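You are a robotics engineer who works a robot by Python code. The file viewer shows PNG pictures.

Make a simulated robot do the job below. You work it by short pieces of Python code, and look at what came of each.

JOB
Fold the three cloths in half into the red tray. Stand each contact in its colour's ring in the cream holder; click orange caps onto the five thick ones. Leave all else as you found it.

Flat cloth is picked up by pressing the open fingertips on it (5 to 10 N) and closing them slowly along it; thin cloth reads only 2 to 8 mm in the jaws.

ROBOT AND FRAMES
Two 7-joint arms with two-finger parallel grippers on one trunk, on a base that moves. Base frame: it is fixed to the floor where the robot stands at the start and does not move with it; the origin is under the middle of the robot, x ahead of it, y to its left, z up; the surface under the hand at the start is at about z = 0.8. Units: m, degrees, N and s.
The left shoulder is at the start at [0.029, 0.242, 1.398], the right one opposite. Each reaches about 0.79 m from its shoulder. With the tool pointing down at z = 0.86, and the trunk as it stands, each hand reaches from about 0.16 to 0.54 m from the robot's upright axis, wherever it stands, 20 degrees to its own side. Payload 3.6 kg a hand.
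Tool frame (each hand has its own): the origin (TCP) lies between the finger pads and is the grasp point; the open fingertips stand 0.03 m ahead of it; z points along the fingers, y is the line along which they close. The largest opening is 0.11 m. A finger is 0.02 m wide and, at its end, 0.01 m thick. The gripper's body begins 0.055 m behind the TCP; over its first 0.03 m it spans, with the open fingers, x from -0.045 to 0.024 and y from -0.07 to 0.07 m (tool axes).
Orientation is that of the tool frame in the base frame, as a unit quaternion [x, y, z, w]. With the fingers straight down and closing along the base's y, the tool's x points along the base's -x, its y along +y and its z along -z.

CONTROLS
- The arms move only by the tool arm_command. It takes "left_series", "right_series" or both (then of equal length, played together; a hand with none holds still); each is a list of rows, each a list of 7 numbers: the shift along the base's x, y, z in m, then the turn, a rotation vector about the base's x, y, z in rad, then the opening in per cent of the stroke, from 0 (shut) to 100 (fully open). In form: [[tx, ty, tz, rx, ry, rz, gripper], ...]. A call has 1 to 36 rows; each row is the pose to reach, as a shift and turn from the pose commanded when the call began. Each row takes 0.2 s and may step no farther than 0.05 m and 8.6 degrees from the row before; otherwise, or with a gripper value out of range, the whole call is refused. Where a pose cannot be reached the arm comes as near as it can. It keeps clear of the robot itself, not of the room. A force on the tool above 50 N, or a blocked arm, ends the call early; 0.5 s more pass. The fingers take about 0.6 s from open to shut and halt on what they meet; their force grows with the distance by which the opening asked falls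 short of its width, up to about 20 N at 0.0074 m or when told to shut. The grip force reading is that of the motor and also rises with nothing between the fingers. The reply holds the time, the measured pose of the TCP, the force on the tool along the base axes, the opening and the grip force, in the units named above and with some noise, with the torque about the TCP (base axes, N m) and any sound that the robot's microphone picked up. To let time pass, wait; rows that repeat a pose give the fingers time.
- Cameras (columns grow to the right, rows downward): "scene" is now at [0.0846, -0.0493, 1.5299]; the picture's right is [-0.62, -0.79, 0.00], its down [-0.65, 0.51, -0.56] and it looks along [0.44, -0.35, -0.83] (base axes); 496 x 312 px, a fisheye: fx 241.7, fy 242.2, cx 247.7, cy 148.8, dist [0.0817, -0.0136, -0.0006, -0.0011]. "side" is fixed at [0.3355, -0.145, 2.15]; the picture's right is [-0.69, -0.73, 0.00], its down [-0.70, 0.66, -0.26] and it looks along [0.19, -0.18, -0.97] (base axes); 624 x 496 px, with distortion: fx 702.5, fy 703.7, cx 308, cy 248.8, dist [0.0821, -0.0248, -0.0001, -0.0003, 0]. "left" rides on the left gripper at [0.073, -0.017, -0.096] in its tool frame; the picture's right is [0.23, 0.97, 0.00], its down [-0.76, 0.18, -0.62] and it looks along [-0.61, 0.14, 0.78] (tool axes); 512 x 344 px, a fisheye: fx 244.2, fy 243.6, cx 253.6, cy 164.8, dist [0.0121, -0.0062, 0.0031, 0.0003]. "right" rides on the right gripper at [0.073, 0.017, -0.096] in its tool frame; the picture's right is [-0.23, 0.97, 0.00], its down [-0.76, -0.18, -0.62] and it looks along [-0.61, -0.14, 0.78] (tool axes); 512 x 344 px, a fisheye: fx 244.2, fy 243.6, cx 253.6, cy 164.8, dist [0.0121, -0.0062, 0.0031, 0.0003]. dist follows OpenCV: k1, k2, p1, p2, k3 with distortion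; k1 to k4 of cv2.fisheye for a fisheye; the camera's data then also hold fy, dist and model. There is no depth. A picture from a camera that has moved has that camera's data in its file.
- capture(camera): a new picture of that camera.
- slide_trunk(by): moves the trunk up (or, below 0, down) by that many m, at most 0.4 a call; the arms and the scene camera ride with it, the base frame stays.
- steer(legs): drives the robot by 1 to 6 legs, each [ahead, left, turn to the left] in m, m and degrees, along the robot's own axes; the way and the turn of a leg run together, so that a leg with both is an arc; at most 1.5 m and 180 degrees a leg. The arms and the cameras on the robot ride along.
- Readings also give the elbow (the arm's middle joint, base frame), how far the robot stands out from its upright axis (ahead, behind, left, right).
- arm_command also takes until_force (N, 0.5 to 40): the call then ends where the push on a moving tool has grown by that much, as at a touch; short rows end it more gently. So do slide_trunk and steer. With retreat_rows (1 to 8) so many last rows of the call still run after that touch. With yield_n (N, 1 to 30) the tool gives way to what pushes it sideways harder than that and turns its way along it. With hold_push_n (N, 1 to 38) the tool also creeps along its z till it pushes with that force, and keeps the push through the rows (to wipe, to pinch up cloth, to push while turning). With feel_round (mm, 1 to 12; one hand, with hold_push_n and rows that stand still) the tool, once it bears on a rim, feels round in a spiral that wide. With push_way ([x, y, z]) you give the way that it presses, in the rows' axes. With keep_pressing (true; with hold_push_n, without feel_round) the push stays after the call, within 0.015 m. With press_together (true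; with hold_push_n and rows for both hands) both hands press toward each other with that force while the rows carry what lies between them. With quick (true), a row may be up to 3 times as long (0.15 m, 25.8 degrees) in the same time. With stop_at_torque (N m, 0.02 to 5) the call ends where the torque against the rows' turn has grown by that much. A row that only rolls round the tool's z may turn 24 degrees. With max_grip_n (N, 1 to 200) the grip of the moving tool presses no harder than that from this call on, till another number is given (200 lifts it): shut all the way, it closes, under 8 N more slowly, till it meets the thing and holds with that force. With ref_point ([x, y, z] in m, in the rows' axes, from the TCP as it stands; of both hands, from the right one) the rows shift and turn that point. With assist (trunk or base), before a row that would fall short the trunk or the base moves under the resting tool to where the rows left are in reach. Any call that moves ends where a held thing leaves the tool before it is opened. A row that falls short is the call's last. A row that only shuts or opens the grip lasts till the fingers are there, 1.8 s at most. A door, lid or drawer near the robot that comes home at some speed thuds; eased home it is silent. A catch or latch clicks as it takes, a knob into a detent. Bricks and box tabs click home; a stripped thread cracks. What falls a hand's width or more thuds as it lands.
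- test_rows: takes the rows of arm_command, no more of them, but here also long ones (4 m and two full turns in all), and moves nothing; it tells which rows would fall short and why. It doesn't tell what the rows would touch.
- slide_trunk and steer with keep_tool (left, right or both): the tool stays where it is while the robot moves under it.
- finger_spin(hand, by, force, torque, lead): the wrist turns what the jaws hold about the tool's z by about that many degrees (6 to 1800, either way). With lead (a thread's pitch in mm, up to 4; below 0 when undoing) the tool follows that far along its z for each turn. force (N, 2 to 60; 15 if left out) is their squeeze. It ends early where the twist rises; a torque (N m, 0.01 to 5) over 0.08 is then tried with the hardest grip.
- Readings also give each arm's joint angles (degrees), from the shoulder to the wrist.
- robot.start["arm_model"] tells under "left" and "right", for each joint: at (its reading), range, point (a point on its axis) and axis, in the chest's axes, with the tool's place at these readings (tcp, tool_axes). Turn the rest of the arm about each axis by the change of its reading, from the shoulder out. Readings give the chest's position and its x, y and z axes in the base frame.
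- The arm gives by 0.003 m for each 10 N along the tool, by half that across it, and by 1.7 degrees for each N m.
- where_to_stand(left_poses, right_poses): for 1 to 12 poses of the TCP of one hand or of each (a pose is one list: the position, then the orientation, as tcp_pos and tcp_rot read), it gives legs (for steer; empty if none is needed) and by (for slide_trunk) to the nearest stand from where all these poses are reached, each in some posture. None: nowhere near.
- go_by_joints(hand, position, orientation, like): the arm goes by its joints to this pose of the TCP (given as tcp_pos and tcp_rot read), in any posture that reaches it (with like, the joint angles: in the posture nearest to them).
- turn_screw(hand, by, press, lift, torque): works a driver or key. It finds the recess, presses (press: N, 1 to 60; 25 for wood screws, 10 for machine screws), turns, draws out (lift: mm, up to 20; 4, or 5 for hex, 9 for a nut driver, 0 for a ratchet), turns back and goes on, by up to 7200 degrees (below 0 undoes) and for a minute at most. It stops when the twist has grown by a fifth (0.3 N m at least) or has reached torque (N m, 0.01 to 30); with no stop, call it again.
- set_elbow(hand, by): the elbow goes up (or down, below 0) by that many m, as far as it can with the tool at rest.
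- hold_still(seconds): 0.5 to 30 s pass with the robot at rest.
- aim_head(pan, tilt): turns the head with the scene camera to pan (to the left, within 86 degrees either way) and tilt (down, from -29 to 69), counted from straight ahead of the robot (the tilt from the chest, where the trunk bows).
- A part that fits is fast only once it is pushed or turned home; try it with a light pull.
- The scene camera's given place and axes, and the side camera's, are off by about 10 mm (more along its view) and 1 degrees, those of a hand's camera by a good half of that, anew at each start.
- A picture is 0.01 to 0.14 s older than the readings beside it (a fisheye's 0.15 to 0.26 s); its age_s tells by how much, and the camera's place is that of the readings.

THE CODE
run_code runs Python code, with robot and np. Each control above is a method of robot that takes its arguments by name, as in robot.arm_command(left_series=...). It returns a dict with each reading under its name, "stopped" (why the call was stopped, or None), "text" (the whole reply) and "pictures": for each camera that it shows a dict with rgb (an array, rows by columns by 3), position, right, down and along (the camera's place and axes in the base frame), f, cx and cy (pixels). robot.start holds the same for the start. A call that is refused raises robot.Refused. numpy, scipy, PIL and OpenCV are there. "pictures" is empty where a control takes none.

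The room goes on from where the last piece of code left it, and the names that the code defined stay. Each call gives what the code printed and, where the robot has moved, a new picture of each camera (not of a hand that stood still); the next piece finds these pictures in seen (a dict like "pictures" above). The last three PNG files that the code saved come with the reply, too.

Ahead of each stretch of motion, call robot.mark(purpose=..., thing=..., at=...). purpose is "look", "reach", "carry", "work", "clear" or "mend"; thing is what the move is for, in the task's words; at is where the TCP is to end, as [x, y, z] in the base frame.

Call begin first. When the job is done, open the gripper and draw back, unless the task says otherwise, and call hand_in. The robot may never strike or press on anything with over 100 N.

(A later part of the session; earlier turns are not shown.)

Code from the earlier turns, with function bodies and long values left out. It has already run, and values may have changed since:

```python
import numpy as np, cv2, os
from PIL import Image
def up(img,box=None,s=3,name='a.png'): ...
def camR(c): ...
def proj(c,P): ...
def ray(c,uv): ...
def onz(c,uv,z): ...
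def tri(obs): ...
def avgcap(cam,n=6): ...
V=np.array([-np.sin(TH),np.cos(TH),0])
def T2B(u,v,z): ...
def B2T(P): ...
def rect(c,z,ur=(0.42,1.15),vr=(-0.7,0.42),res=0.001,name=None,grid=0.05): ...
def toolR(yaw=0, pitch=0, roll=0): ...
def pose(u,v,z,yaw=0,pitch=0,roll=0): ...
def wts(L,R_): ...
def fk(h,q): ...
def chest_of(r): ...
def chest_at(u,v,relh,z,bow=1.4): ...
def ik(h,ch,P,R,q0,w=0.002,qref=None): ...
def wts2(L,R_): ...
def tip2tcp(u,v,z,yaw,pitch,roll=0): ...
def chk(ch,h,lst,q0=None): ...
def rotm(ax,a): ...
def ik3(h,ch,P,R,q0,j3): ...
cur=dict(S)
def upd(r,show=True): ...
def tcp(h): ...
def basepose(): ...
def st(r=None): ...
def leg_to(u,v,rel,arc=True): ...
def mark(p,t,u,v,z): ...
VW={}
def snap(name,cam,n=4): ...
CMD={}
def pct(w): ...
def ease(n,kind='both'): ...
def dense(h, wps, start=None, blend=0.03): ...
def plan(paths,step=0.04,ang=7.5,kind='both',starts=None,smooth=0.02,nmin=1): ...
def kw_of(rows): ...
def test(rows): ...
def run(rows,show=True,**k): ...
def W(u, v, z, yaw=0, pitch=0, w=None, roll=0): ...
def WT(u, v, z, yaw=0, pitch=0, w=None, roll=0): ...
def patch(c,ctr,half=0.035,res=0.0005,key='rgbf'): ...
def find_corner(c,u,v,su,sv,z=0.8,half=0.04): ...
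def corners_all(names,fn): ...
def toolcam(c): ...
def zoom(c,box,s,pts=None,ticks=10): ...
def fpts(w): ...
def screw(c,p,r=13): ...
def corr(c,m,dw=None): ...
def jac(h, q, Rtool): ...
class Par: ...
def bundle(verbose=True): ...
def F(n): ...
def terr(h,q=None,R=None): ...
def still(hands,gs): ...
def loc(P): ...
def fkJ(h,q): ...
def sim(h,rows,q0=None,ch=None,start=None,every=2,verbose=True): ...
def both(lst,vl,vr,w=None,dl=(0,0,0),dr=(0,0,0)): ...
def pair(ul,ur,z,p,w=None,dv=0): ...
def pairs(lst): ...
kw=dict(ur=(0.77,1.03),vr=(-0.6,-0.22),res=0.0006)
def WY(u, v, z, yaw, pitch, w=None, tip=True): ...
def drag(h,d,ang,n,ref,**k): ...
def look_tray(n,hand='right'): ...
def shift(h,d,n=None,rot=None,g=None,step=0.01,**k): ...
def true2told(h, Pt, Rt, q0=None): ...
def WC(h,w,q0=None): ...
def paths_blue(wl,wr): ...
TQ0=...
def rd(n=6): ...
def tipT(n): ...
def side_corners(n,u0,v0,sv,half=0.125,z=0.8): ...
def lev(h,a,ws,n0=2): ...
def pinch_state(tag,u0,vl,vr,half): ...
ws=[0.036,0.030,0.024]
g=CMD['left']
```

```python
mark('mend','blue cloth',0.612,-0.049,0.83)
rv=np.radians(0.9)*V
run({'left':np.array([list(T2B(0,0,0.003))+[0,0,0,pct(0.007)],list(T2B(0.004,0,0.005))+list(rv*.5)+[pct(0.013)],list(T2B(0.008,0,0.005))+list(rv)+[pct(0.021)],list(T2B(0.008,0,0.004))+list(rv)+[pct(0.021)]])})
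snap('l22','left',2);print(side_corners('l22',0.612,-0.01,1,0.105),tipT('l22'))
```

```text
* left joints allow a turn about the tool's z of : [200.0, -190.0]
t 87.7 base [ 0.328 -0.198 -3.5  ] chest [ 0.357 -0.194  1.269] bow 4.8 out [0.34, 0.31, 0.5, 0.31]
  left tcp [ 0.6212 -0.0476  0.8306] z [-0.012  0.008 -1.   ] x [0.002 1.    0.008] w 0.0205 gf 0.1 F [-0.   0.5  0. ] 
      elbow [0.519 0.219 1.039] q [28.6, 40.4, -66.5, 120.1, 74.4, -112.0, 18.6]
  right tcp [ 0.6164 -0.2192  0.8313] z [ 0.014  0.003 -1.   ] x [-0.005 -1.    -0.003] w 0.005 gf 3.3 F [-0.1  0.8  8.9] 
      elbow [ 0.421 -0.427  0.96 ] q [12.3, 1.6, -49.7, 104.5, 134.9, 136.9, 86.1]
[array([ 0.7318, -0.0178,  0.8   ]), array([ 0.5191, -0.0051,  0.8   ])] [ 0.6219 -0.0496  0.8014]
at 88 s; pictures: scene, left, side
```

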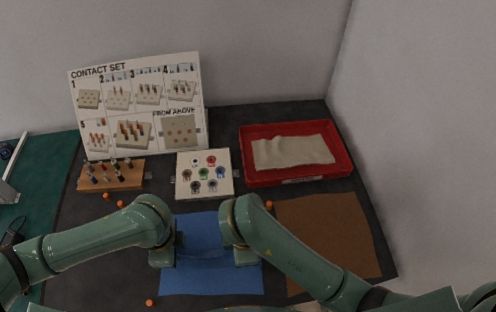

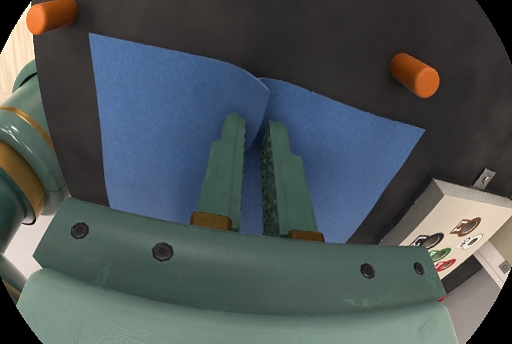

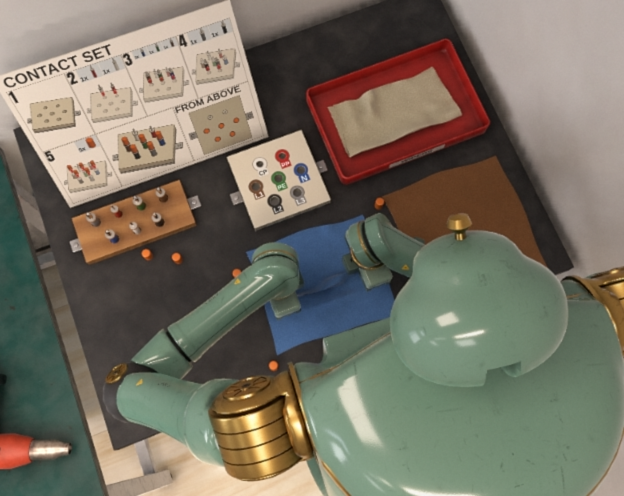

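```python
r=run(still(('left',),[pct(0.021)]*4+[pct(0.012),0,0]),hold_push_n=7)
pinch_state(23,0.615,-0.01,-0.26,0.103)
```

```text
* left_mean force : [-2.17, 2.16, 6.76]
  * right_mean force : [0.94, 0.86, 8.58]
  * left joints allow a turn about the tool's z of : [200.0, -190.0]
t 92.5 base [ 0.328 -0.198 -3.5  ] chest [ 0.357 -0.194  1.269] bow 4.8 out [0.34, 0.31, 0.49, 0.31]
  left tcp [ 0.62   -0.0483  0.8297] z [-0.018  0.012 -1.   ] x [0.002 1.    0.012] w 0.0022 gf 20.0 F [-3.5  0.7  6.8] 
      elbow [0.519 0.218 1.038] q [28.7, 40.1, -66.6, 119.7, 74.8, -112.3, 18.8]
  right tcp [ 0.6163 -0.2192  0.8313] z [ 0.017  0.003 -1.   ] x [-0.005 -1.    -0.003] w 0.005 gf 3.1 F [0.6 1.2 8.6] 
      elbow [ 0.421 -0.427  0.96 ] q [12.2, 1.5, -49.6, 104.4, 134.9, 136.7, 86.2]
l23 [ 0.7322 -0.018   0.8   ] [ 0.5236 -0.0043  0.8   ] tip [ 0.6204 -0.0502  0.8005] far-near 0.015 load centre -0.0016
r23 [ 0.7182 -0.262   0.8   ] [ 0.5037 -0.2514  0.8   ] tip [ 0.6133 -0.2194  0.7999] far-near -0.0046 load centre 0.007
at 93 s; pictures: scene, left, side
```

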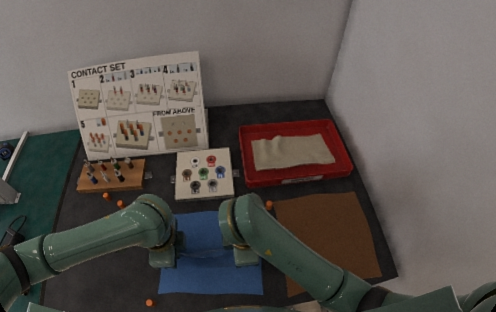

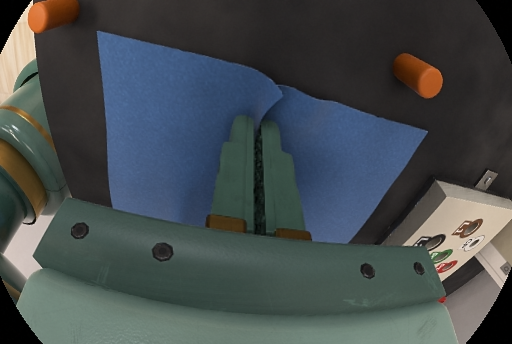

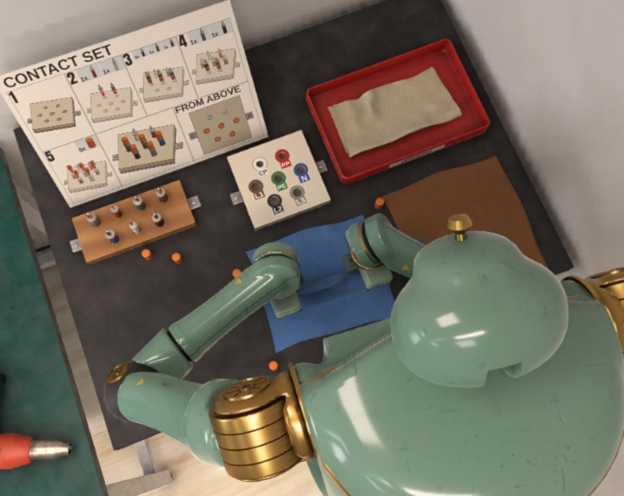

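```python
mark('work','blue cloth',0.70,-0.22,0.99)
CMD['left']=CMD['right']=0
o={h:np.array([[0,0,0.003,0,0,0,0],[0,0,0.005,0,0,0,0],[0,0,0.007,0,0,0,0]],float) for h in('left','right')}
stt={h:(tcp(h)[0]+[0,0,0.007],tcp(h)[1]) for h in o}
rows=plan({'left':[WT(0.617,-0.049,0.86,-90,2),WT(0.66,-0.06,0.93,-90,18),WT(0.72,-0.09,0.968,-90,28)],'right':[WT(0.619,-0.2192,0.862,90,2),WT(0.662,-0.23,0.932,90,18),WT(0.722,-0.26,0.970,90,28)]},step=0.02,ang=5,starts=stt)
rows={h:np.r_[o[h],rows[h]+[0,0,0.007,0,0,0,0]] for h in o}
sim('right',rows['right'],every=3);sim('left',rows['left'],every=3)
if test(rows): run(rows)
```

```text
right 0 [ 0.616 -0.219  0.834] [ 13.   2. -50. 105. 135. 138.  86.] elbow [ 0.422 -0.428  0.961] err 0.0
   right 3 [ 0.617 -0.219  0.849] [ 15.   3. -52. 107. 134. 142.  85.] elbow [ 0.432 -0.433  0.963] err 0.0
   right 6 [ 0.622 -0.22   0.897] [ 24.   6. -58. 114. 132. 156.  84.] elbow [ 0.477 -0.453  0.978] err 0.0
   right 9 [ 0.65  -0.23   0.953] [ 34.  10. -63. 122. 128. 160.  88.] elbow [ 0.522 -0.476  1.002] err 0.0
   right 12 [ 0.69  -0.25   0.985] [ 37.  12. -60. 125. 128. 156.  86.] elbow [ 0.534 -0.489  1.012] err 0.0
   right 14 [ 0.708 -0.26   0.997] [ 37.  13. -57. 125. 128. 153.  85.] elbow [ 0.534 -0.492  1.013] err 0.0
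   left 0 [ 0.62  -0.048  0.833] [  29.   40.  -67.  120.   75. -113.   19.] elbow [0.519 0.219 1.039] err 0.0
   left 3 [ 0.619 -0.048  0.847] [  30.   41.  -67.  123.   77. -115.   22.] elbow [0.522 0.222 1.043] err 0.0
   left 6 [ 0.62  -0.05   0.895] [  34.   43.  -67.  132.   83. -123.   31.] elbow [0.536 0.228 1.057] err 0.0
   left 9 [ 0.648 -0.06   0.951] [  40.   41.  -68.  139.   83. -133.   42.] elbow [0.56  0.221 1.069] err 0.0
   left 12 [ 0.688 -0.08   0.983] [  46.   36.  -67.  137.   82. -138.   45.] elbow [0.587 0.197 1.074] err 0.0
   left 14 [ 0.706 -0.09   0.995] [  48.   34.  -67.  135.   81. -139.   44.] elbow [0.597 0.186 1.076] err 0.0
test 15 rows: every row is in reach
  * left joints allow a turn about the tool's z of : [220.0, -180.0]
  * right joints allow a turn about the tool's z of : [80.0, -290.0]
t 95.9 base [ 0.328 -0.198 -3.5  ] chest [ 0.358 -0.194  1.269] bow 4.8 out [0.41, 0.31, 0.47, 0.36]
  left tcp [ 0.7077 -0.0895  0.9924] z [ 0.47  -0.003 -0.882] x [-0.001  1.    -0.005] w 0.0022 gf 20.1 F [-0.3  0.1 -0.3] 
      elbow [0.594 0.186 1.073] q [47.0, 34.3, -66.5, 135.4, 79.7, -138.3, 43.0]
  right tcp [ 0.7087 -0.2608  0.9933] z [ 0.464  0.001 -0.886] x [ 0.001 -1.    -0.   ] w 0.0022 gf 19.9 F [-0.   0.6 -0.3] 
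      elbow [ 0.526 -0.487  1.007] q [34.7, 11.5, -55.1, 124.8, 125.8, 153.2, 82.1]
at 96 s; pictures: scene, right, left, side
```

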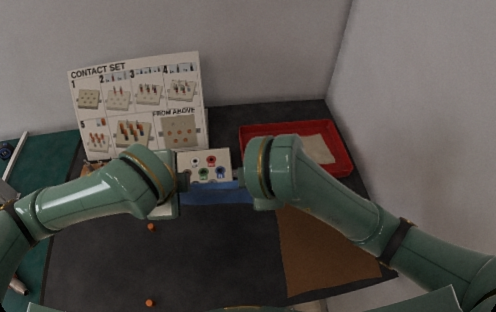

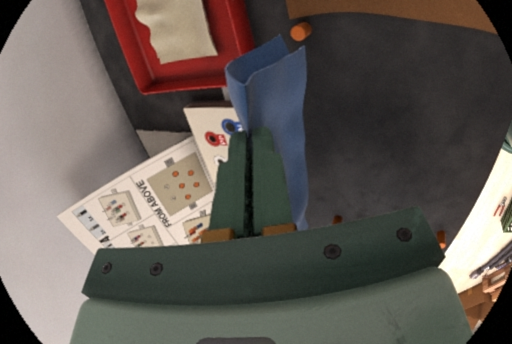

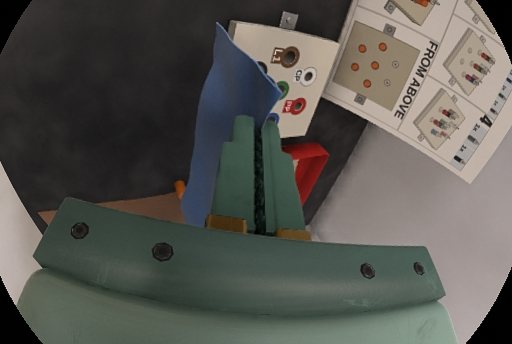

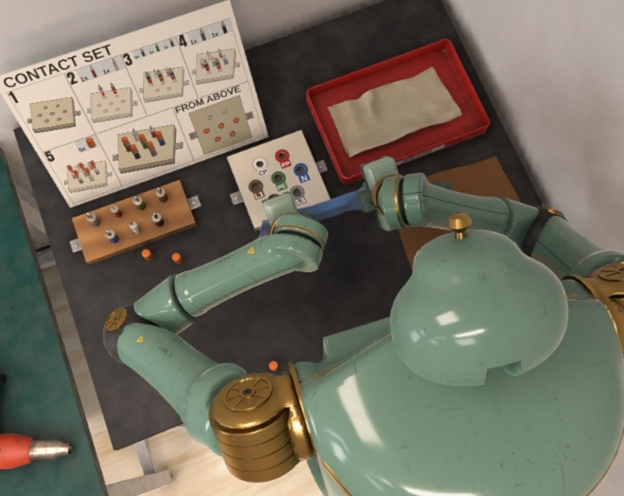

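```python
snap('l24','left');snap('r24','right');snap('sc24','scene')
Image.fromarray(np.hstack([zoom(VW['l24'],(165,10,305,240),4),zoom(VW['r24'],(195,10,335,240),4)])).save('a.png')
P,e=tri([(F('r24'),(305,46)),(F('l24'),(183,208))]);print(B2T(P),e)
```

```text
[ 0.7166 -0.2928  0.8547] [array([-3.9,  0.5]), array([-2.5, -0.1])]
at 98 s; pictures: a.png
```

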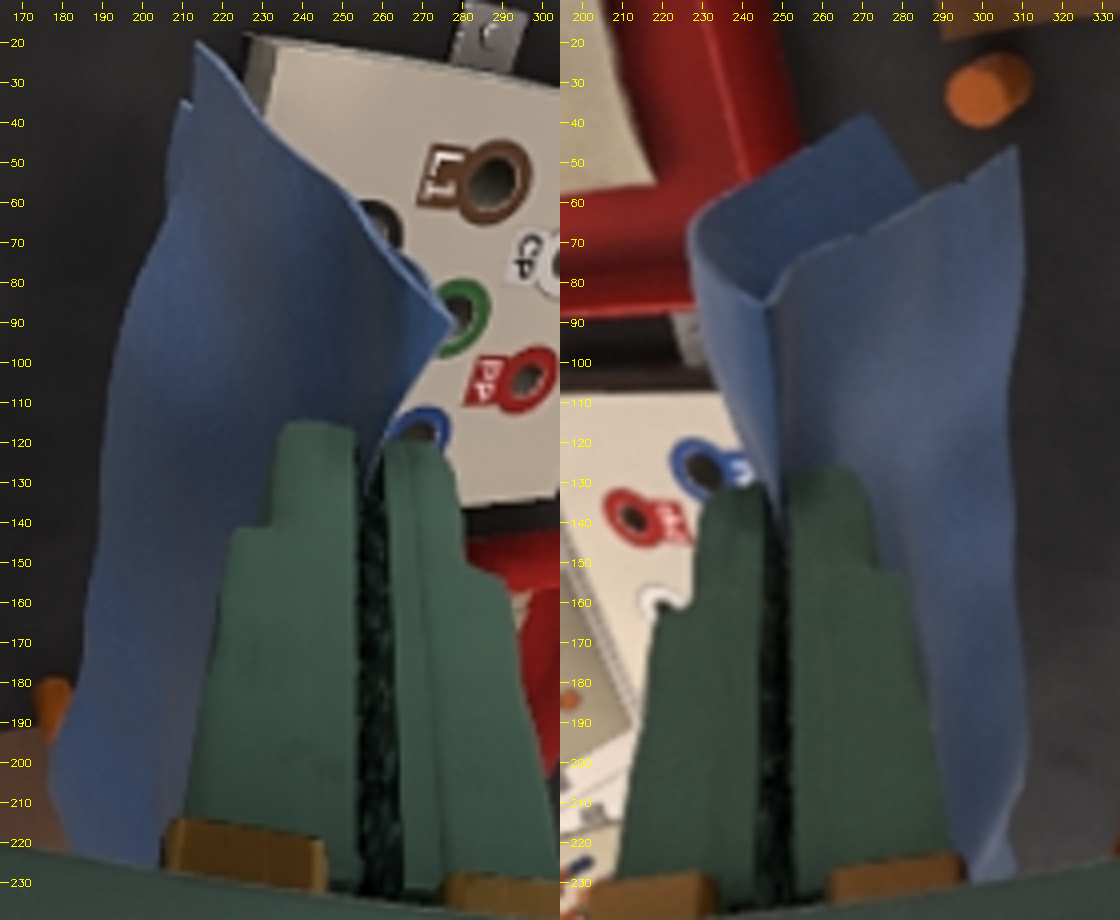

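```python
mark('carry','blue cloth',0.85,-0.321,0.85)
r=upd(robot.steer(legs=[[0.0,0.0,-8.3]]))
car=[(0.86,0.86,0.972,40,None,0.06),(0.95,0.955,0.972,46,None,0.005),(1.02,1.03,0.968,48)]
rows=plan(pairs(car),step=0.03,ang=5)
q,el=sim('right',rows['right'],every=2);print(el[:,1].min());test(rows)
```

```text
t 99.3 base [  0.328  -0.195 -12.2  ] chest [ 0.357 -0.198  1.269] bow 4.8 out [0.41, 0.32, 0.47, 0.36]
  left tcp [ 0.7182 -0.1457  0.9924] z [ 0.465 -0.074 -0.882] x [ 0.144  0.99  -0.007] w 0.0022 gf 19.9 F [ 0.1  0.3 -0.6] 
      elbow [0.646 0.143 1.073] q [47.0, 34.3, -66.5, 135.3, 79.7, -138.3, 43.0]
  right tcp [ 0.695  -0.315   0.9935] z [ 0.459 -0.07  -0.885] x [-0.144 -0.99   0.003] w 0.0022 gf 20.2 F [0.4 0.7 0.1] 
      elbow [ 0.483 -0.513  1.007] q [34.9, 11.5, -55.3, 124.7, 125.7, 153.4, 82.1]
   right 0 [ 0.706 -0.324  0.994] [ 33.  11. -52. 124. 128. 148.  81.] elbow [ 0.476 -0.51   1.003] err 0.0
   right 2 [ 0.738 -0.349  0.995] [ 30.  10. -44. 121. 135. 136.  80.] elbow [ 0.466 -0.506  0.996] err 0.0
   right 4 [ 0.78  -0.382  0.996] [ 29.   9. -35. 115. 144. 122.  78.] elbow [ 0.465 -0.504  0.995] err 0.0
   right 6 [ 0.828 -0.42   0.997] [ 31.   8. -26. 107. 154. 108.  74.] elbow [ 0.474 -0.504  1.   ] err 0.0
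   right 8 [ 0.881 -0.454  0.996] [ 34.   4. -18.  95. 160.  95.  69.] elbow [ 0.495 -0.49   1.009] err 0.0
   right 10 [ 0.931 -0.482  0.995] [ 39.  -5.  -3.  82. 160.  84.  57.] elbow [ 0.526 -0.45   1.027] err 0.0
   right 12 [ 0.977 -0.49   0.992] [ 48. -11.   7.  66. 160.  73.  51.] elbow [ 0.562 -0.433  1.062] err 0.0
   right 14 [ 1.01  -0.492  0.99 ] [ 56. -13.  15.  51. 160.  64.  50.] elbow [ 0.588 -0.432  1.097] err 0.0
-0.5098141872630989
test 15 rows: every row is in reach
at 100 s; pictures: scene, right, left, side
```

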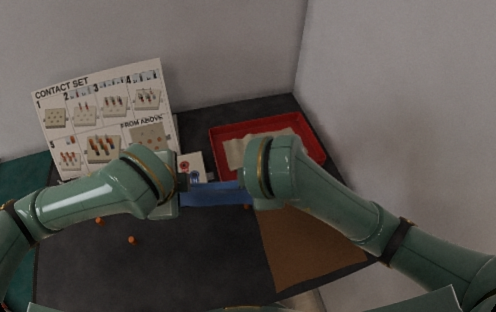

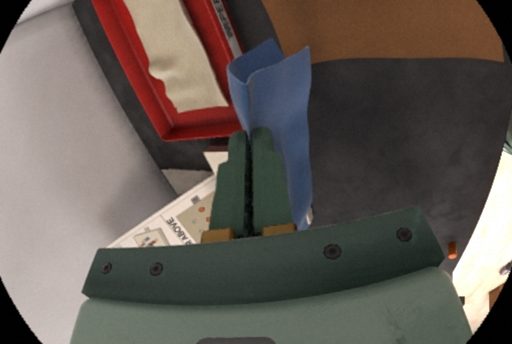

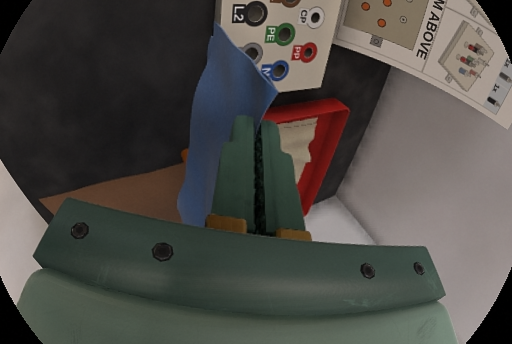

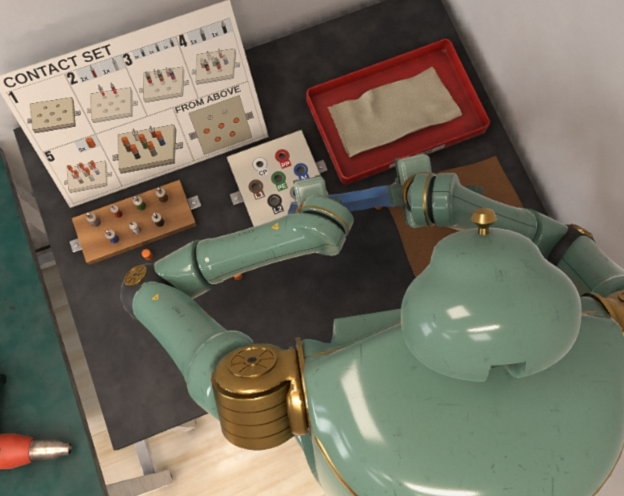

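```python
run(rows)
snap('r25','right',1);print(B2T(onz(F('r25'),[(363,56)],0.853)))
```

```text
* left joints allow a turn about the tool's z of : [190.0, -190.0]
  * right joints allow a turn about the tool's z of : [130.0, -220.0]
t 104.6 base [  0.328  -0.195 -12.2  ] chest [ 0.357 -0.199  1.268] bow 4.9 out [0.76, 0.32, 0.3, 0.3]
  left tcp [ 0.9977 -0.323   0.9873] z [ 0.743  0.043 -0.668] x [-0.057  0.998  0.   ] w 0.0022 gf 20.1 F [-0.   0.5 -0.2] 
      elbow [ 0.69  -0.098  1.159] q [72.9, -8.3, -76.8, 40.5, 39.0, -77.8, 8.2]
  right tcp [ 1.01   -0.4915  0.9901] z [ 0.745  0.041 -0.666] x [ 0.054 -0.999 -0.001] w 0.0022 gf 20.0 F [ 0.1  0.5 -0.1] 
      elbow [ 0.585 -0.443  1.092] q [54.9, -10.2, 8.8, 51.4, 163.6, 63.7, 53.7]
[[ 1.0152 -0.5147  0.853 ]]
at 105 s; pictures: scene, right, left, side
```

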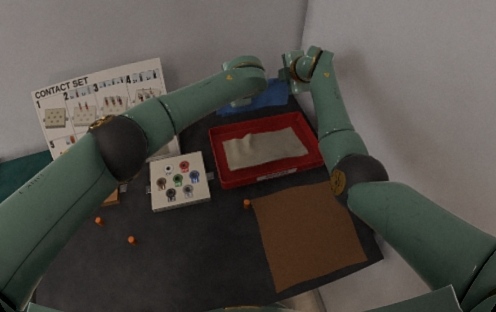

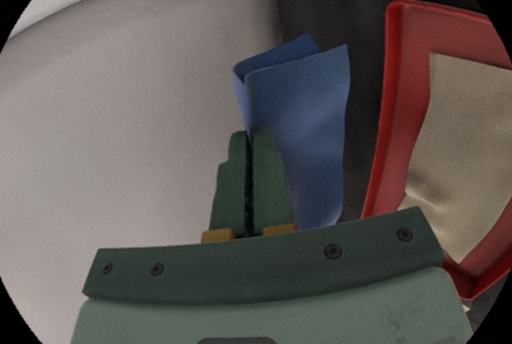

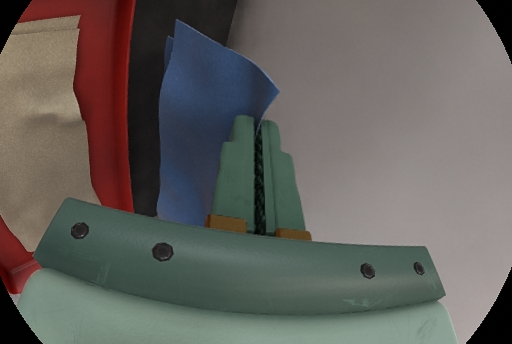

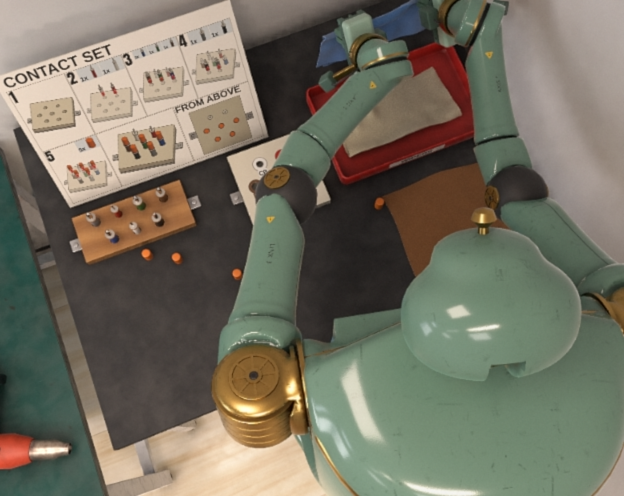

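```python
run(plan(pairs([(1.02,1.03,0.926,48),(0.96,0.963,0.903,45),(0.897,0.897,0.864,40),(0.866,0.866,0.824,35)]),step=0.015,ang=4,smooth=0.012))
```

```text
* left joints allow a turn about the tool's z of : [210.0, -150.0]
  * right joints allow a turn about the tool's z of : [0.0, -230.0]
t 110.3 base [  0.328  -0.195 -12.2  ] chest [ 0.357 -0.199  1.269] bow 4.8 out [0.6, 0.32, 0.3, 0.3]
  left tcp [ 0.8493 -0.3211  0.8492] z [ 0.574  0.002 -0.819] x [-0.002  1.     0.001] w 0.0022 gf 20.1 F [0.3 0.3 0.2] 
      elbow [ 0.653 -0.052  1.069] q [54.3, -1.4, -80.0, 63.5, 40.0, -89.4, 20.7]
  right tcp [ 0.8503 -0.4919  0.8505] z [ 0.574  0.004 -0.819] x [ 0.001 -1.    -0.004] w 0.0022 gf 20.2 F [ 0.1  0.6 -0.3] 
      elbow [ 0.463 -0.412  0.988] q [24.2, -10.9, 7.2, 81.2, 156.2, 78.0, 48.9]
at 110 s; pictures: scene, right, left, side
```

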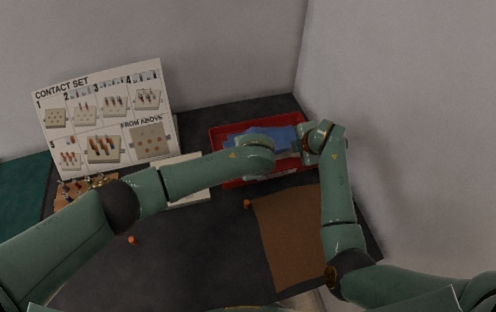

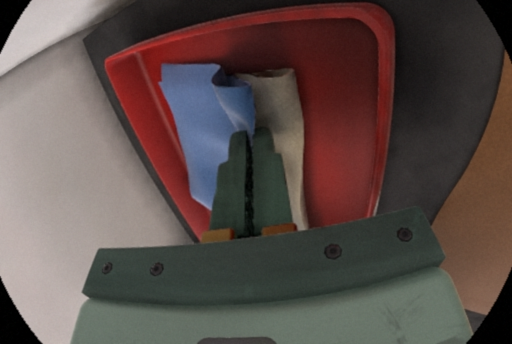

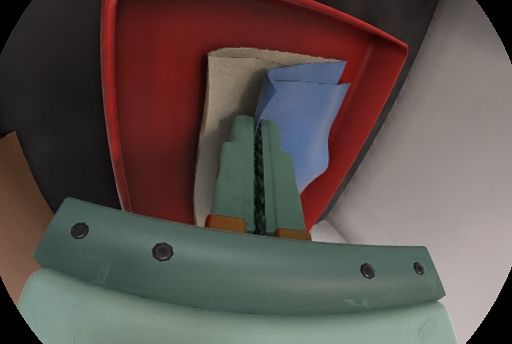

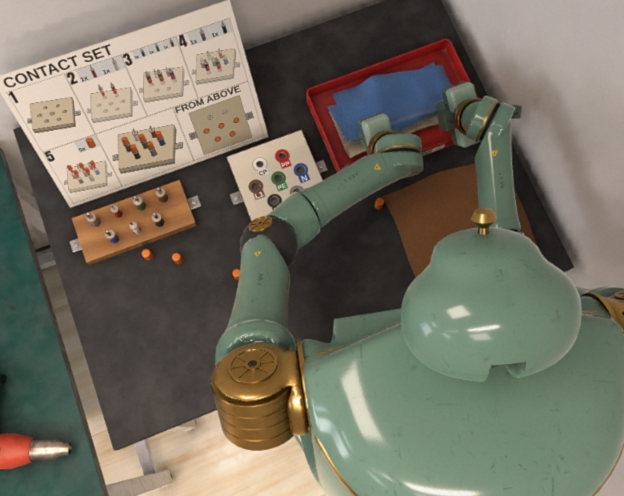

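```python
run(plan(pairs([(0.856,0.856,0.823,35)]),step=0.005),show=False)
mark('clear','blue cloth',0.80,-0.321,0.93)
o=still(('left','right'),[pct(0.02)]*2)
CMD['left']=CMD['right']=pct(0.02)
rows=plan(pairs([(0.845,0.845,0.842,35,0.022),(0.815,0.815,0.90,30,0.035)]),step=0.018,ang=4)
rows={h:np.r_[o[h],rows[h]] for h in rows}
if test(rows): run(rows)
snap('l26','left');snap('r26','right');snap('s26','side')
a=rect(F('s26'),0.811,**kw);b=rect(F('l26'),0.811,**kw);c=rect(F('r26'),0.811,**kw)
Image.fromarray(np.vstack([np.hstack([a,a*0]),np.hstack([b,c])])).save('a.png')
```

```text
test 8 rows: every row is in reach
  * left joints allow a turn about the tool's z of : [220.0, -120.0]
  * right joints allow a turn about the tool's z of : [20.0, -240.0]
t 113.7 base [  0.328  -0.195 -12.2  ] chest [ 0.357 -0.199  1.269] bow 4.8 out [0.56, 0.32, 0.3, 0.31]
  left tcp [ 0.7999 -0.3213  0.9258] z [ 0.501 -0.001 -0.865] x [0.004 1.    0.001] w 0.0333 gf 0.1 F [ 0.1  0.5 -0.3] 
      elbow [ 0.656 -0.036  1.066] q [53.0, 1.3, -71.6, 84.4, 55.1, -116.6, 29.7]
  right tcp [ 0.8016 -0.4903  0.9285] z [ 0.5    0.008 -0.866] x [ 0.003 -1.    -0.007] w 0.0362 gf 0.0 F [ 0.2  0.5 -0.5] 
      elbow [ 0.446 -0.439  0.979] q [21.6, -4.5, -1.2, 102.3, 146.6, 109.2, 44.6]
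at 114 s; pictures: scene, right, left, side, a.png
```

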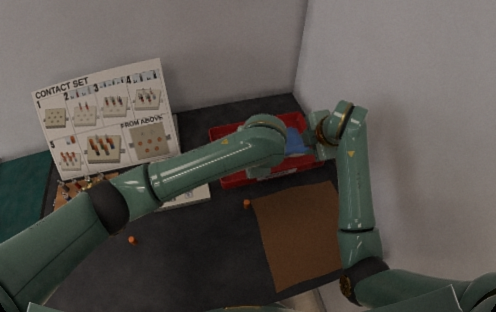

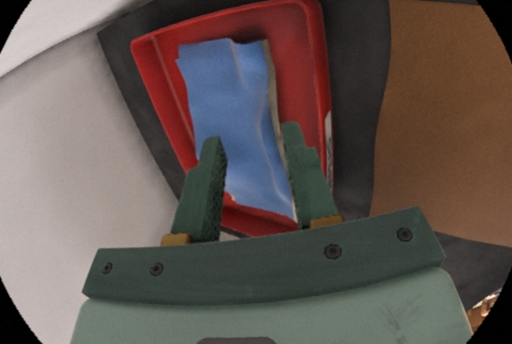

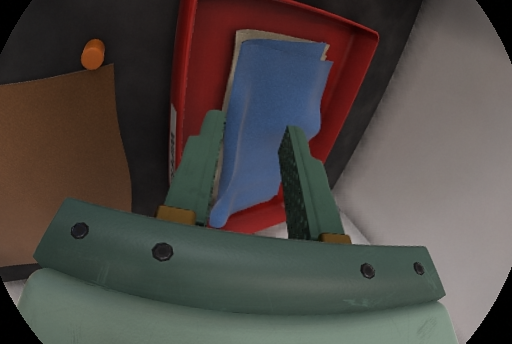

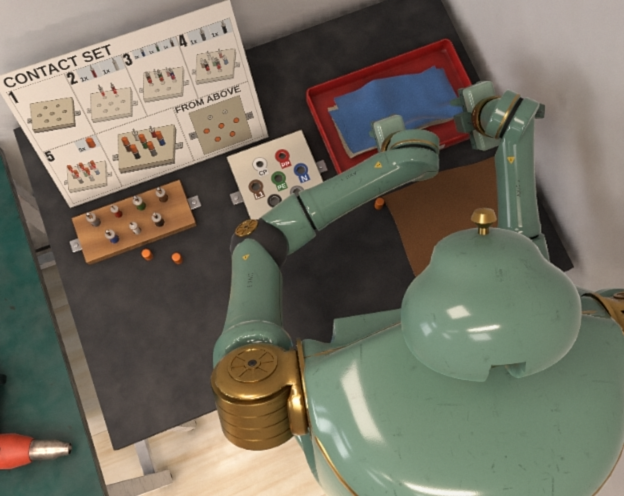

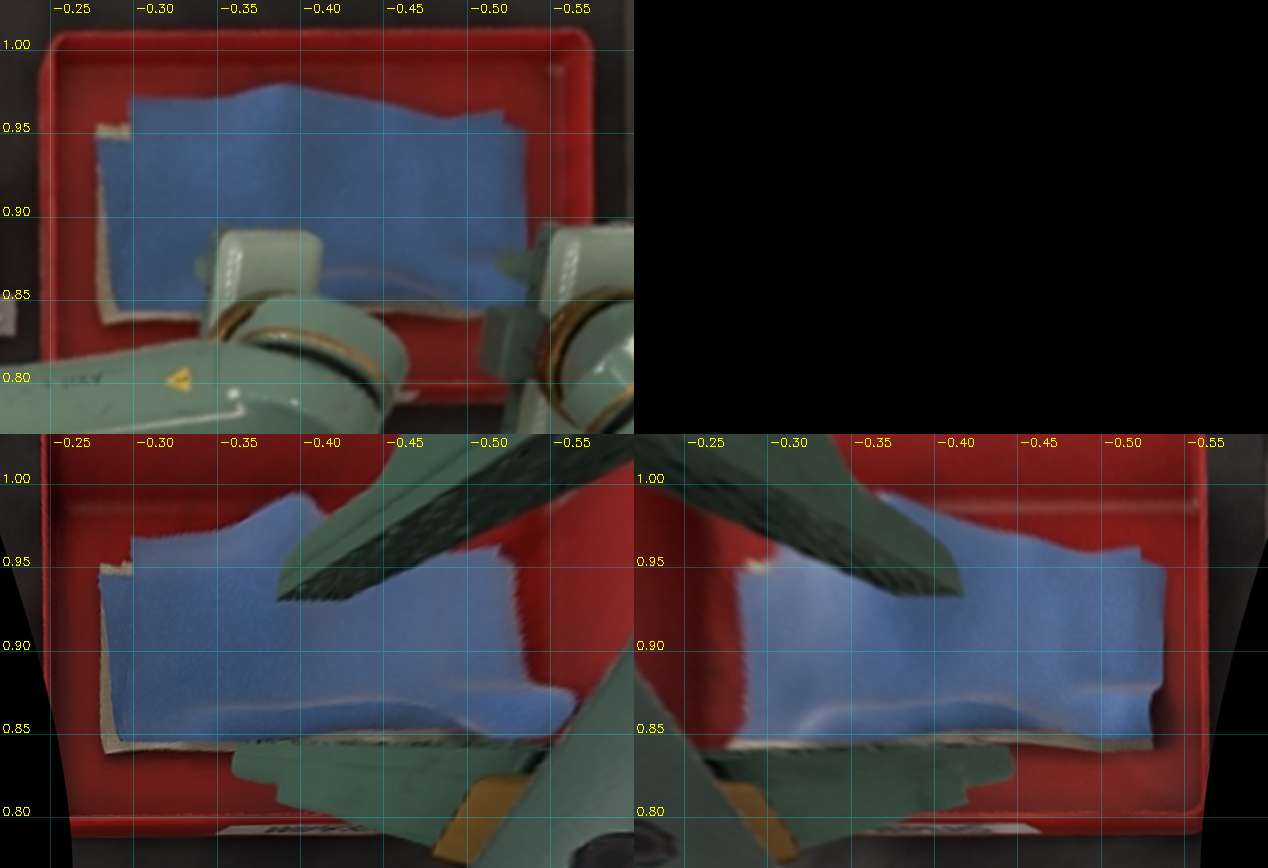

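```python
Image.fromarray(zoom(VW['l26'],(200,10,370,240),5)).save('a.png')
Image.fromarray(zoom(VW['r26'],(160,20,330,240),5)).save('b.png')
for nm,o in [('topL',[(F('l26'),(333,62)),(F('s26'),(336,96.5))]),('botL',[(F('l26'),(326,44)),(F('s26'),(331,112))])]:
    P,e=tri(o);print(nm,B2T(P),e)
for yaw in(0,-10,-20):
  for pit in(25,30,35):
    rows=plan({'left':[WY(0.93,-0.325,0.86,yaw-20,pit),WY(0.972,-0.327,0.812,yaw,pit)]})
    print(yaw,pit,robot.test_rows(**kw_of(rows))['text'][:150])
```

```text
topL [ 0.9738 -0.3027  0.8073] [array([-0.5,  1.9]), array([-1.1,  0.4])]
botL [ 0.9412 -0.2802  0.8164] [array([-0.1,  0.7]), array([-0.3,  0.2])]
0 25 left hand would fall short: row 14, 15 (row 14: joint 2 at its end (1 is at the shoulder); short by 0.016 m and 5.0 degrees; the last pose is in reach
0 30 left hand would fall short: row 14, 15 (row 14: joint 2 at its end (1 is at the shoulder); short by 0.007 m and 2.0 degrees; the last pose is in reach
0 35 left hand would fall short: row 15 (row 15: the arm is stretched; short by 0.012 m and 4.0 degrees; the last pose is in reach with the trunk moved by 
-10 25 left hand would fall short: row 13, 14 (row 13: the arm is stretched; short by 0.01 m and 3.0 degrees; the last pose is in reach with the trunk moved 
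-10 30 left hand would fall short: row 14 (row 14: the arm is stretched; short by 0.01 m and 3.0 degrees; the last pose is in reach with the trunk moved by -
-10 35 every row is in reach
-20 25 left hand would fall short: row 11, 12 (row 11: the arm is stretched; short by 0.005 m and 1.0 degrees; the last pose is in reach with the trunk moved
-20 30 left hand would fall short: row 13 (row 13: the arm is stretched; short by 0.005 m and 1.0 degrees; the last pose is in reach with the trunk moved by 
-20 35 every row is in reach
at 114 s; pictures: scene, side, a.png, b.png
```

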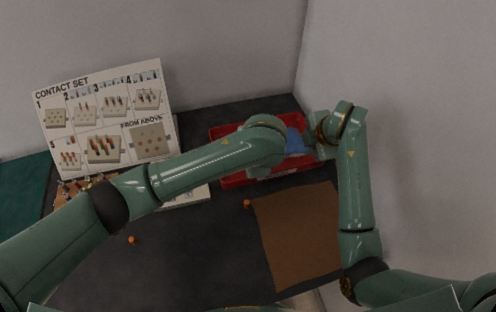

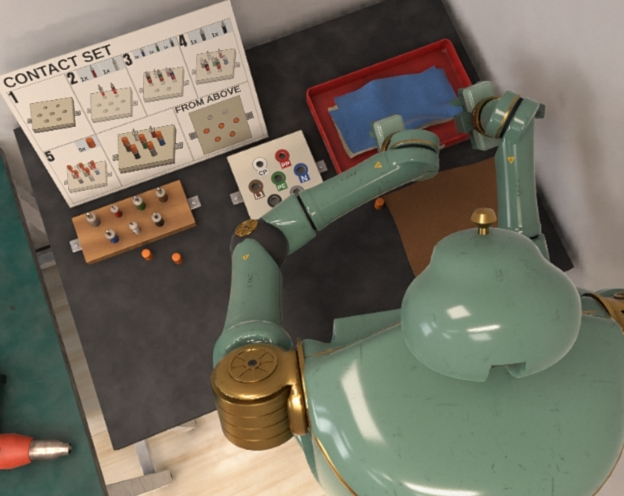

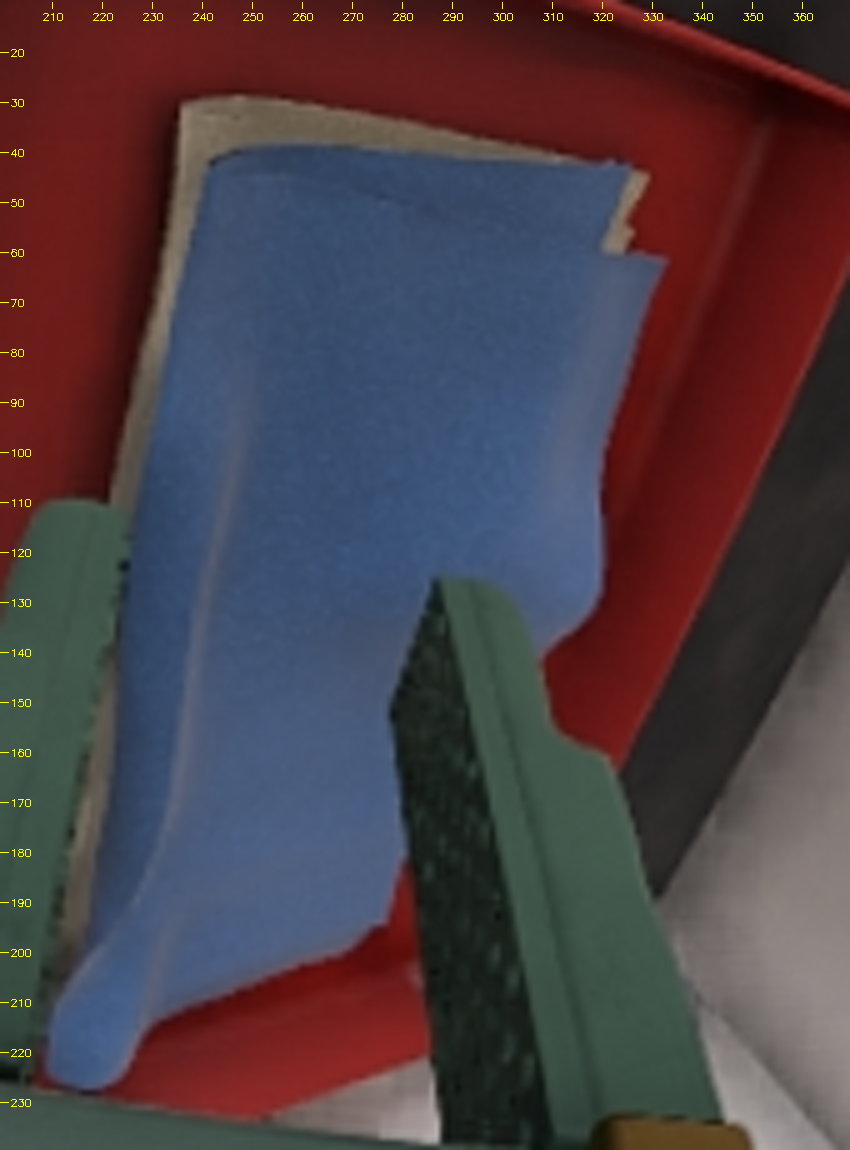

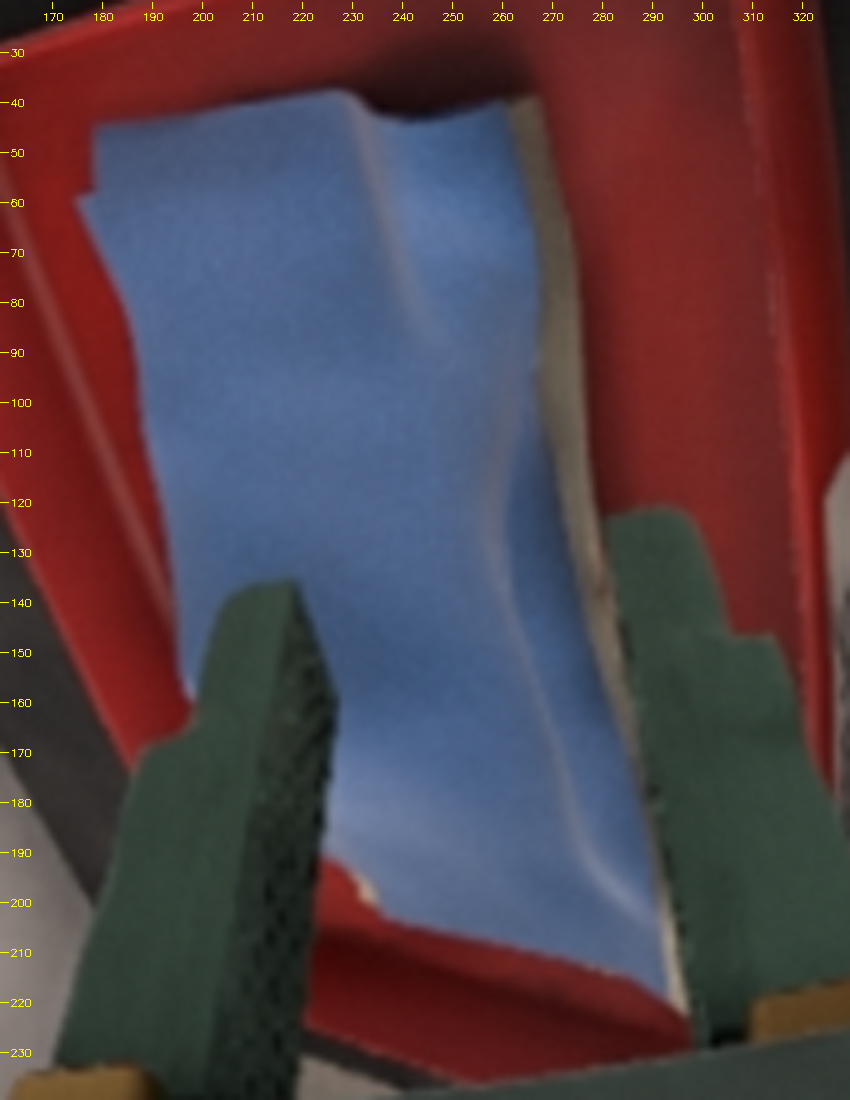

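```python
for yaw,pit in((-8,35),(-12,35),(-15,33),(-15,35)):
    rows=plan({'left':[WY(0.93,-0.325,0.86,yaw-20,pit),WY(0.975,-0.33,0.802,yaw,pit)]})
    print(yaw,pit,robot.test_rows(**kw_of(rows))['text'][:150])
ch=chest_of(cur);ch2=(ch[0]+np.array(cur['chest axes'][0])*[1,1,0]*0.012+[0,0,-0.04],ch[1])
for c_ in(ch,ch2):
    q,e,ea,pts=ik('left',c_,*WY(0.972,-0.33,0.808,-8,28)[:2],cur['left_joint angles']);print(q.round(0),e,np.linalg.norm(pts[5]-pts[1]))
rows=plan({'right':[WT(0.70,-0.50,0.89,90,15,0.06),WT(0.62,-0.508,0.86,90,2,0.06),WT(0.615,-0.508,0.80,90,0,0.06)]})
sim('right',rows['right']);
```

```text
-8 35 left hand would fall short: row 14 (row 14: the arm is stretched; short by 0.012 m and 3.0 degrees; the last pose is in reach with the trunk moved by 
-12 35 left hand would fall short: row 14 (row 14: the arm is stretched; short by 0.009 m and 2.0 degrees; the last pose is in reach with the trunk moved by 
-15 33 left hand would fall short: row 13 (row 13: the arm is stretched; short by 0.01 m and 3.0 degrees; the last pose is in reach with the trunk moved by -
-15 35 left hand would fall short: row 13 (row 13: the arm is stretched; short by 0.007 m and 2.0 degrees; the last pose is in reach with the trunk moved by 
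[ 66. -18. -86.  11.  61. -49.  63.] 0.015025011448322021 0.6028538255235163
[ 65. -13. -67.  26.  47. -67.  70.] 3.7663737169067263e-06 0.5974928141261384
   right 0 [ 0.781 -0.492  0.927] [ 20.  -2.  -2. 105. 145. 115.  43.] elbow [ 0.436 -0.448  0.975] err 0.0
   right 2 [ 0.717 -0.498  0.921] [ 15.   6.  -7. 114. 140. 133.  40.] elbow [ 0.401 -0.486  0.967] err 0.0
   right 4 [ 0.642 -0.505  0.899] [  9.  17. -11. 120. 139. 149.  37.] elbow [ 0.359 -0.536  0.972] err 0.0
   right 6 [ 0.616 -0.508  0.85 ] [  4.  14.  -9. 115. 139. 143.  37.] elbow [ 0.335 -0.516  0.964] err 0.0
   right 7 [ 0.615 -0.508  0.83 ] [  3.  12.  -8. 111. 140. 137.  38.] elbow [ 0.332 -0.501  0.961] err 0.0
at 114 s; pictures: scene, side
```

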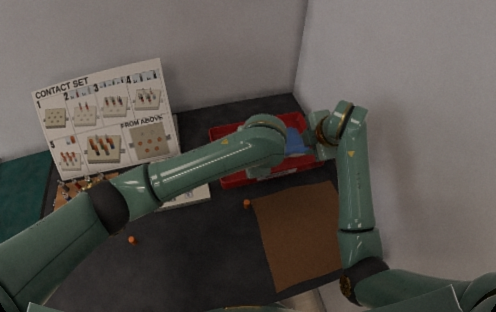

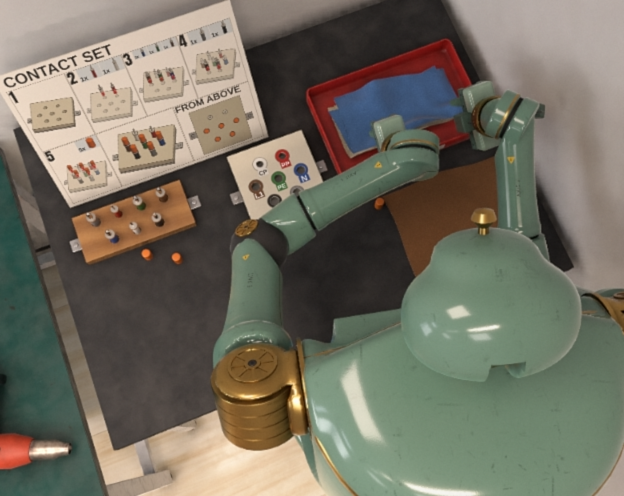

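```python
Image.fromarray(np.hstack([zoom(VW['l10'],(0,0,130,344),3),zoom(VW['l3'],(0,0,130,344),3),zoom(VW['r18'],(382,0,512,344),3)])).save('a.png')
def overlay_column(n,ax,rs,zs):
    c=F(n);im=VW[n]['rgb'].copy();im=cv2.resize(im,None,fx=3,fy=3,interpolation=cv2.INTER_CUBIC)
    a=np.linspace(0,2*np.pi,90)
    for z in zs:
        for r_,col in rs:
            p=proj(c,[T2B(ax[0]+r_*np.cos(t),ax[1]+r_*np.sin(t),z) for t in a])*3+1
            cv2.polylines(im,[p.astype(np.int32)],True,col,1)
        cv2.putText(im,'%.2f'%z,tuple((proj(c,T2B(ax[0]+0.1,ax[1]-0.05,z))[0]*3).astype(int).tolist()),0,0.5,(255,255,0),1)
    return im[:,:420]
Image.fromarray(np.hstack([overlay_column('l10',(0.326,-0.196),[(0.1,(255,0,255)),(0.143,(255,255,0))],[0.8,0.9,1.0]),overlay_column('l3',(0.187,0.013),[(0.1,(255,0,255)),(0.143,(255,255,0))],[0.8,0.9,1.0])])).save('b.png')
```

```text
at 114 s; pictures: a.png, b.png
```

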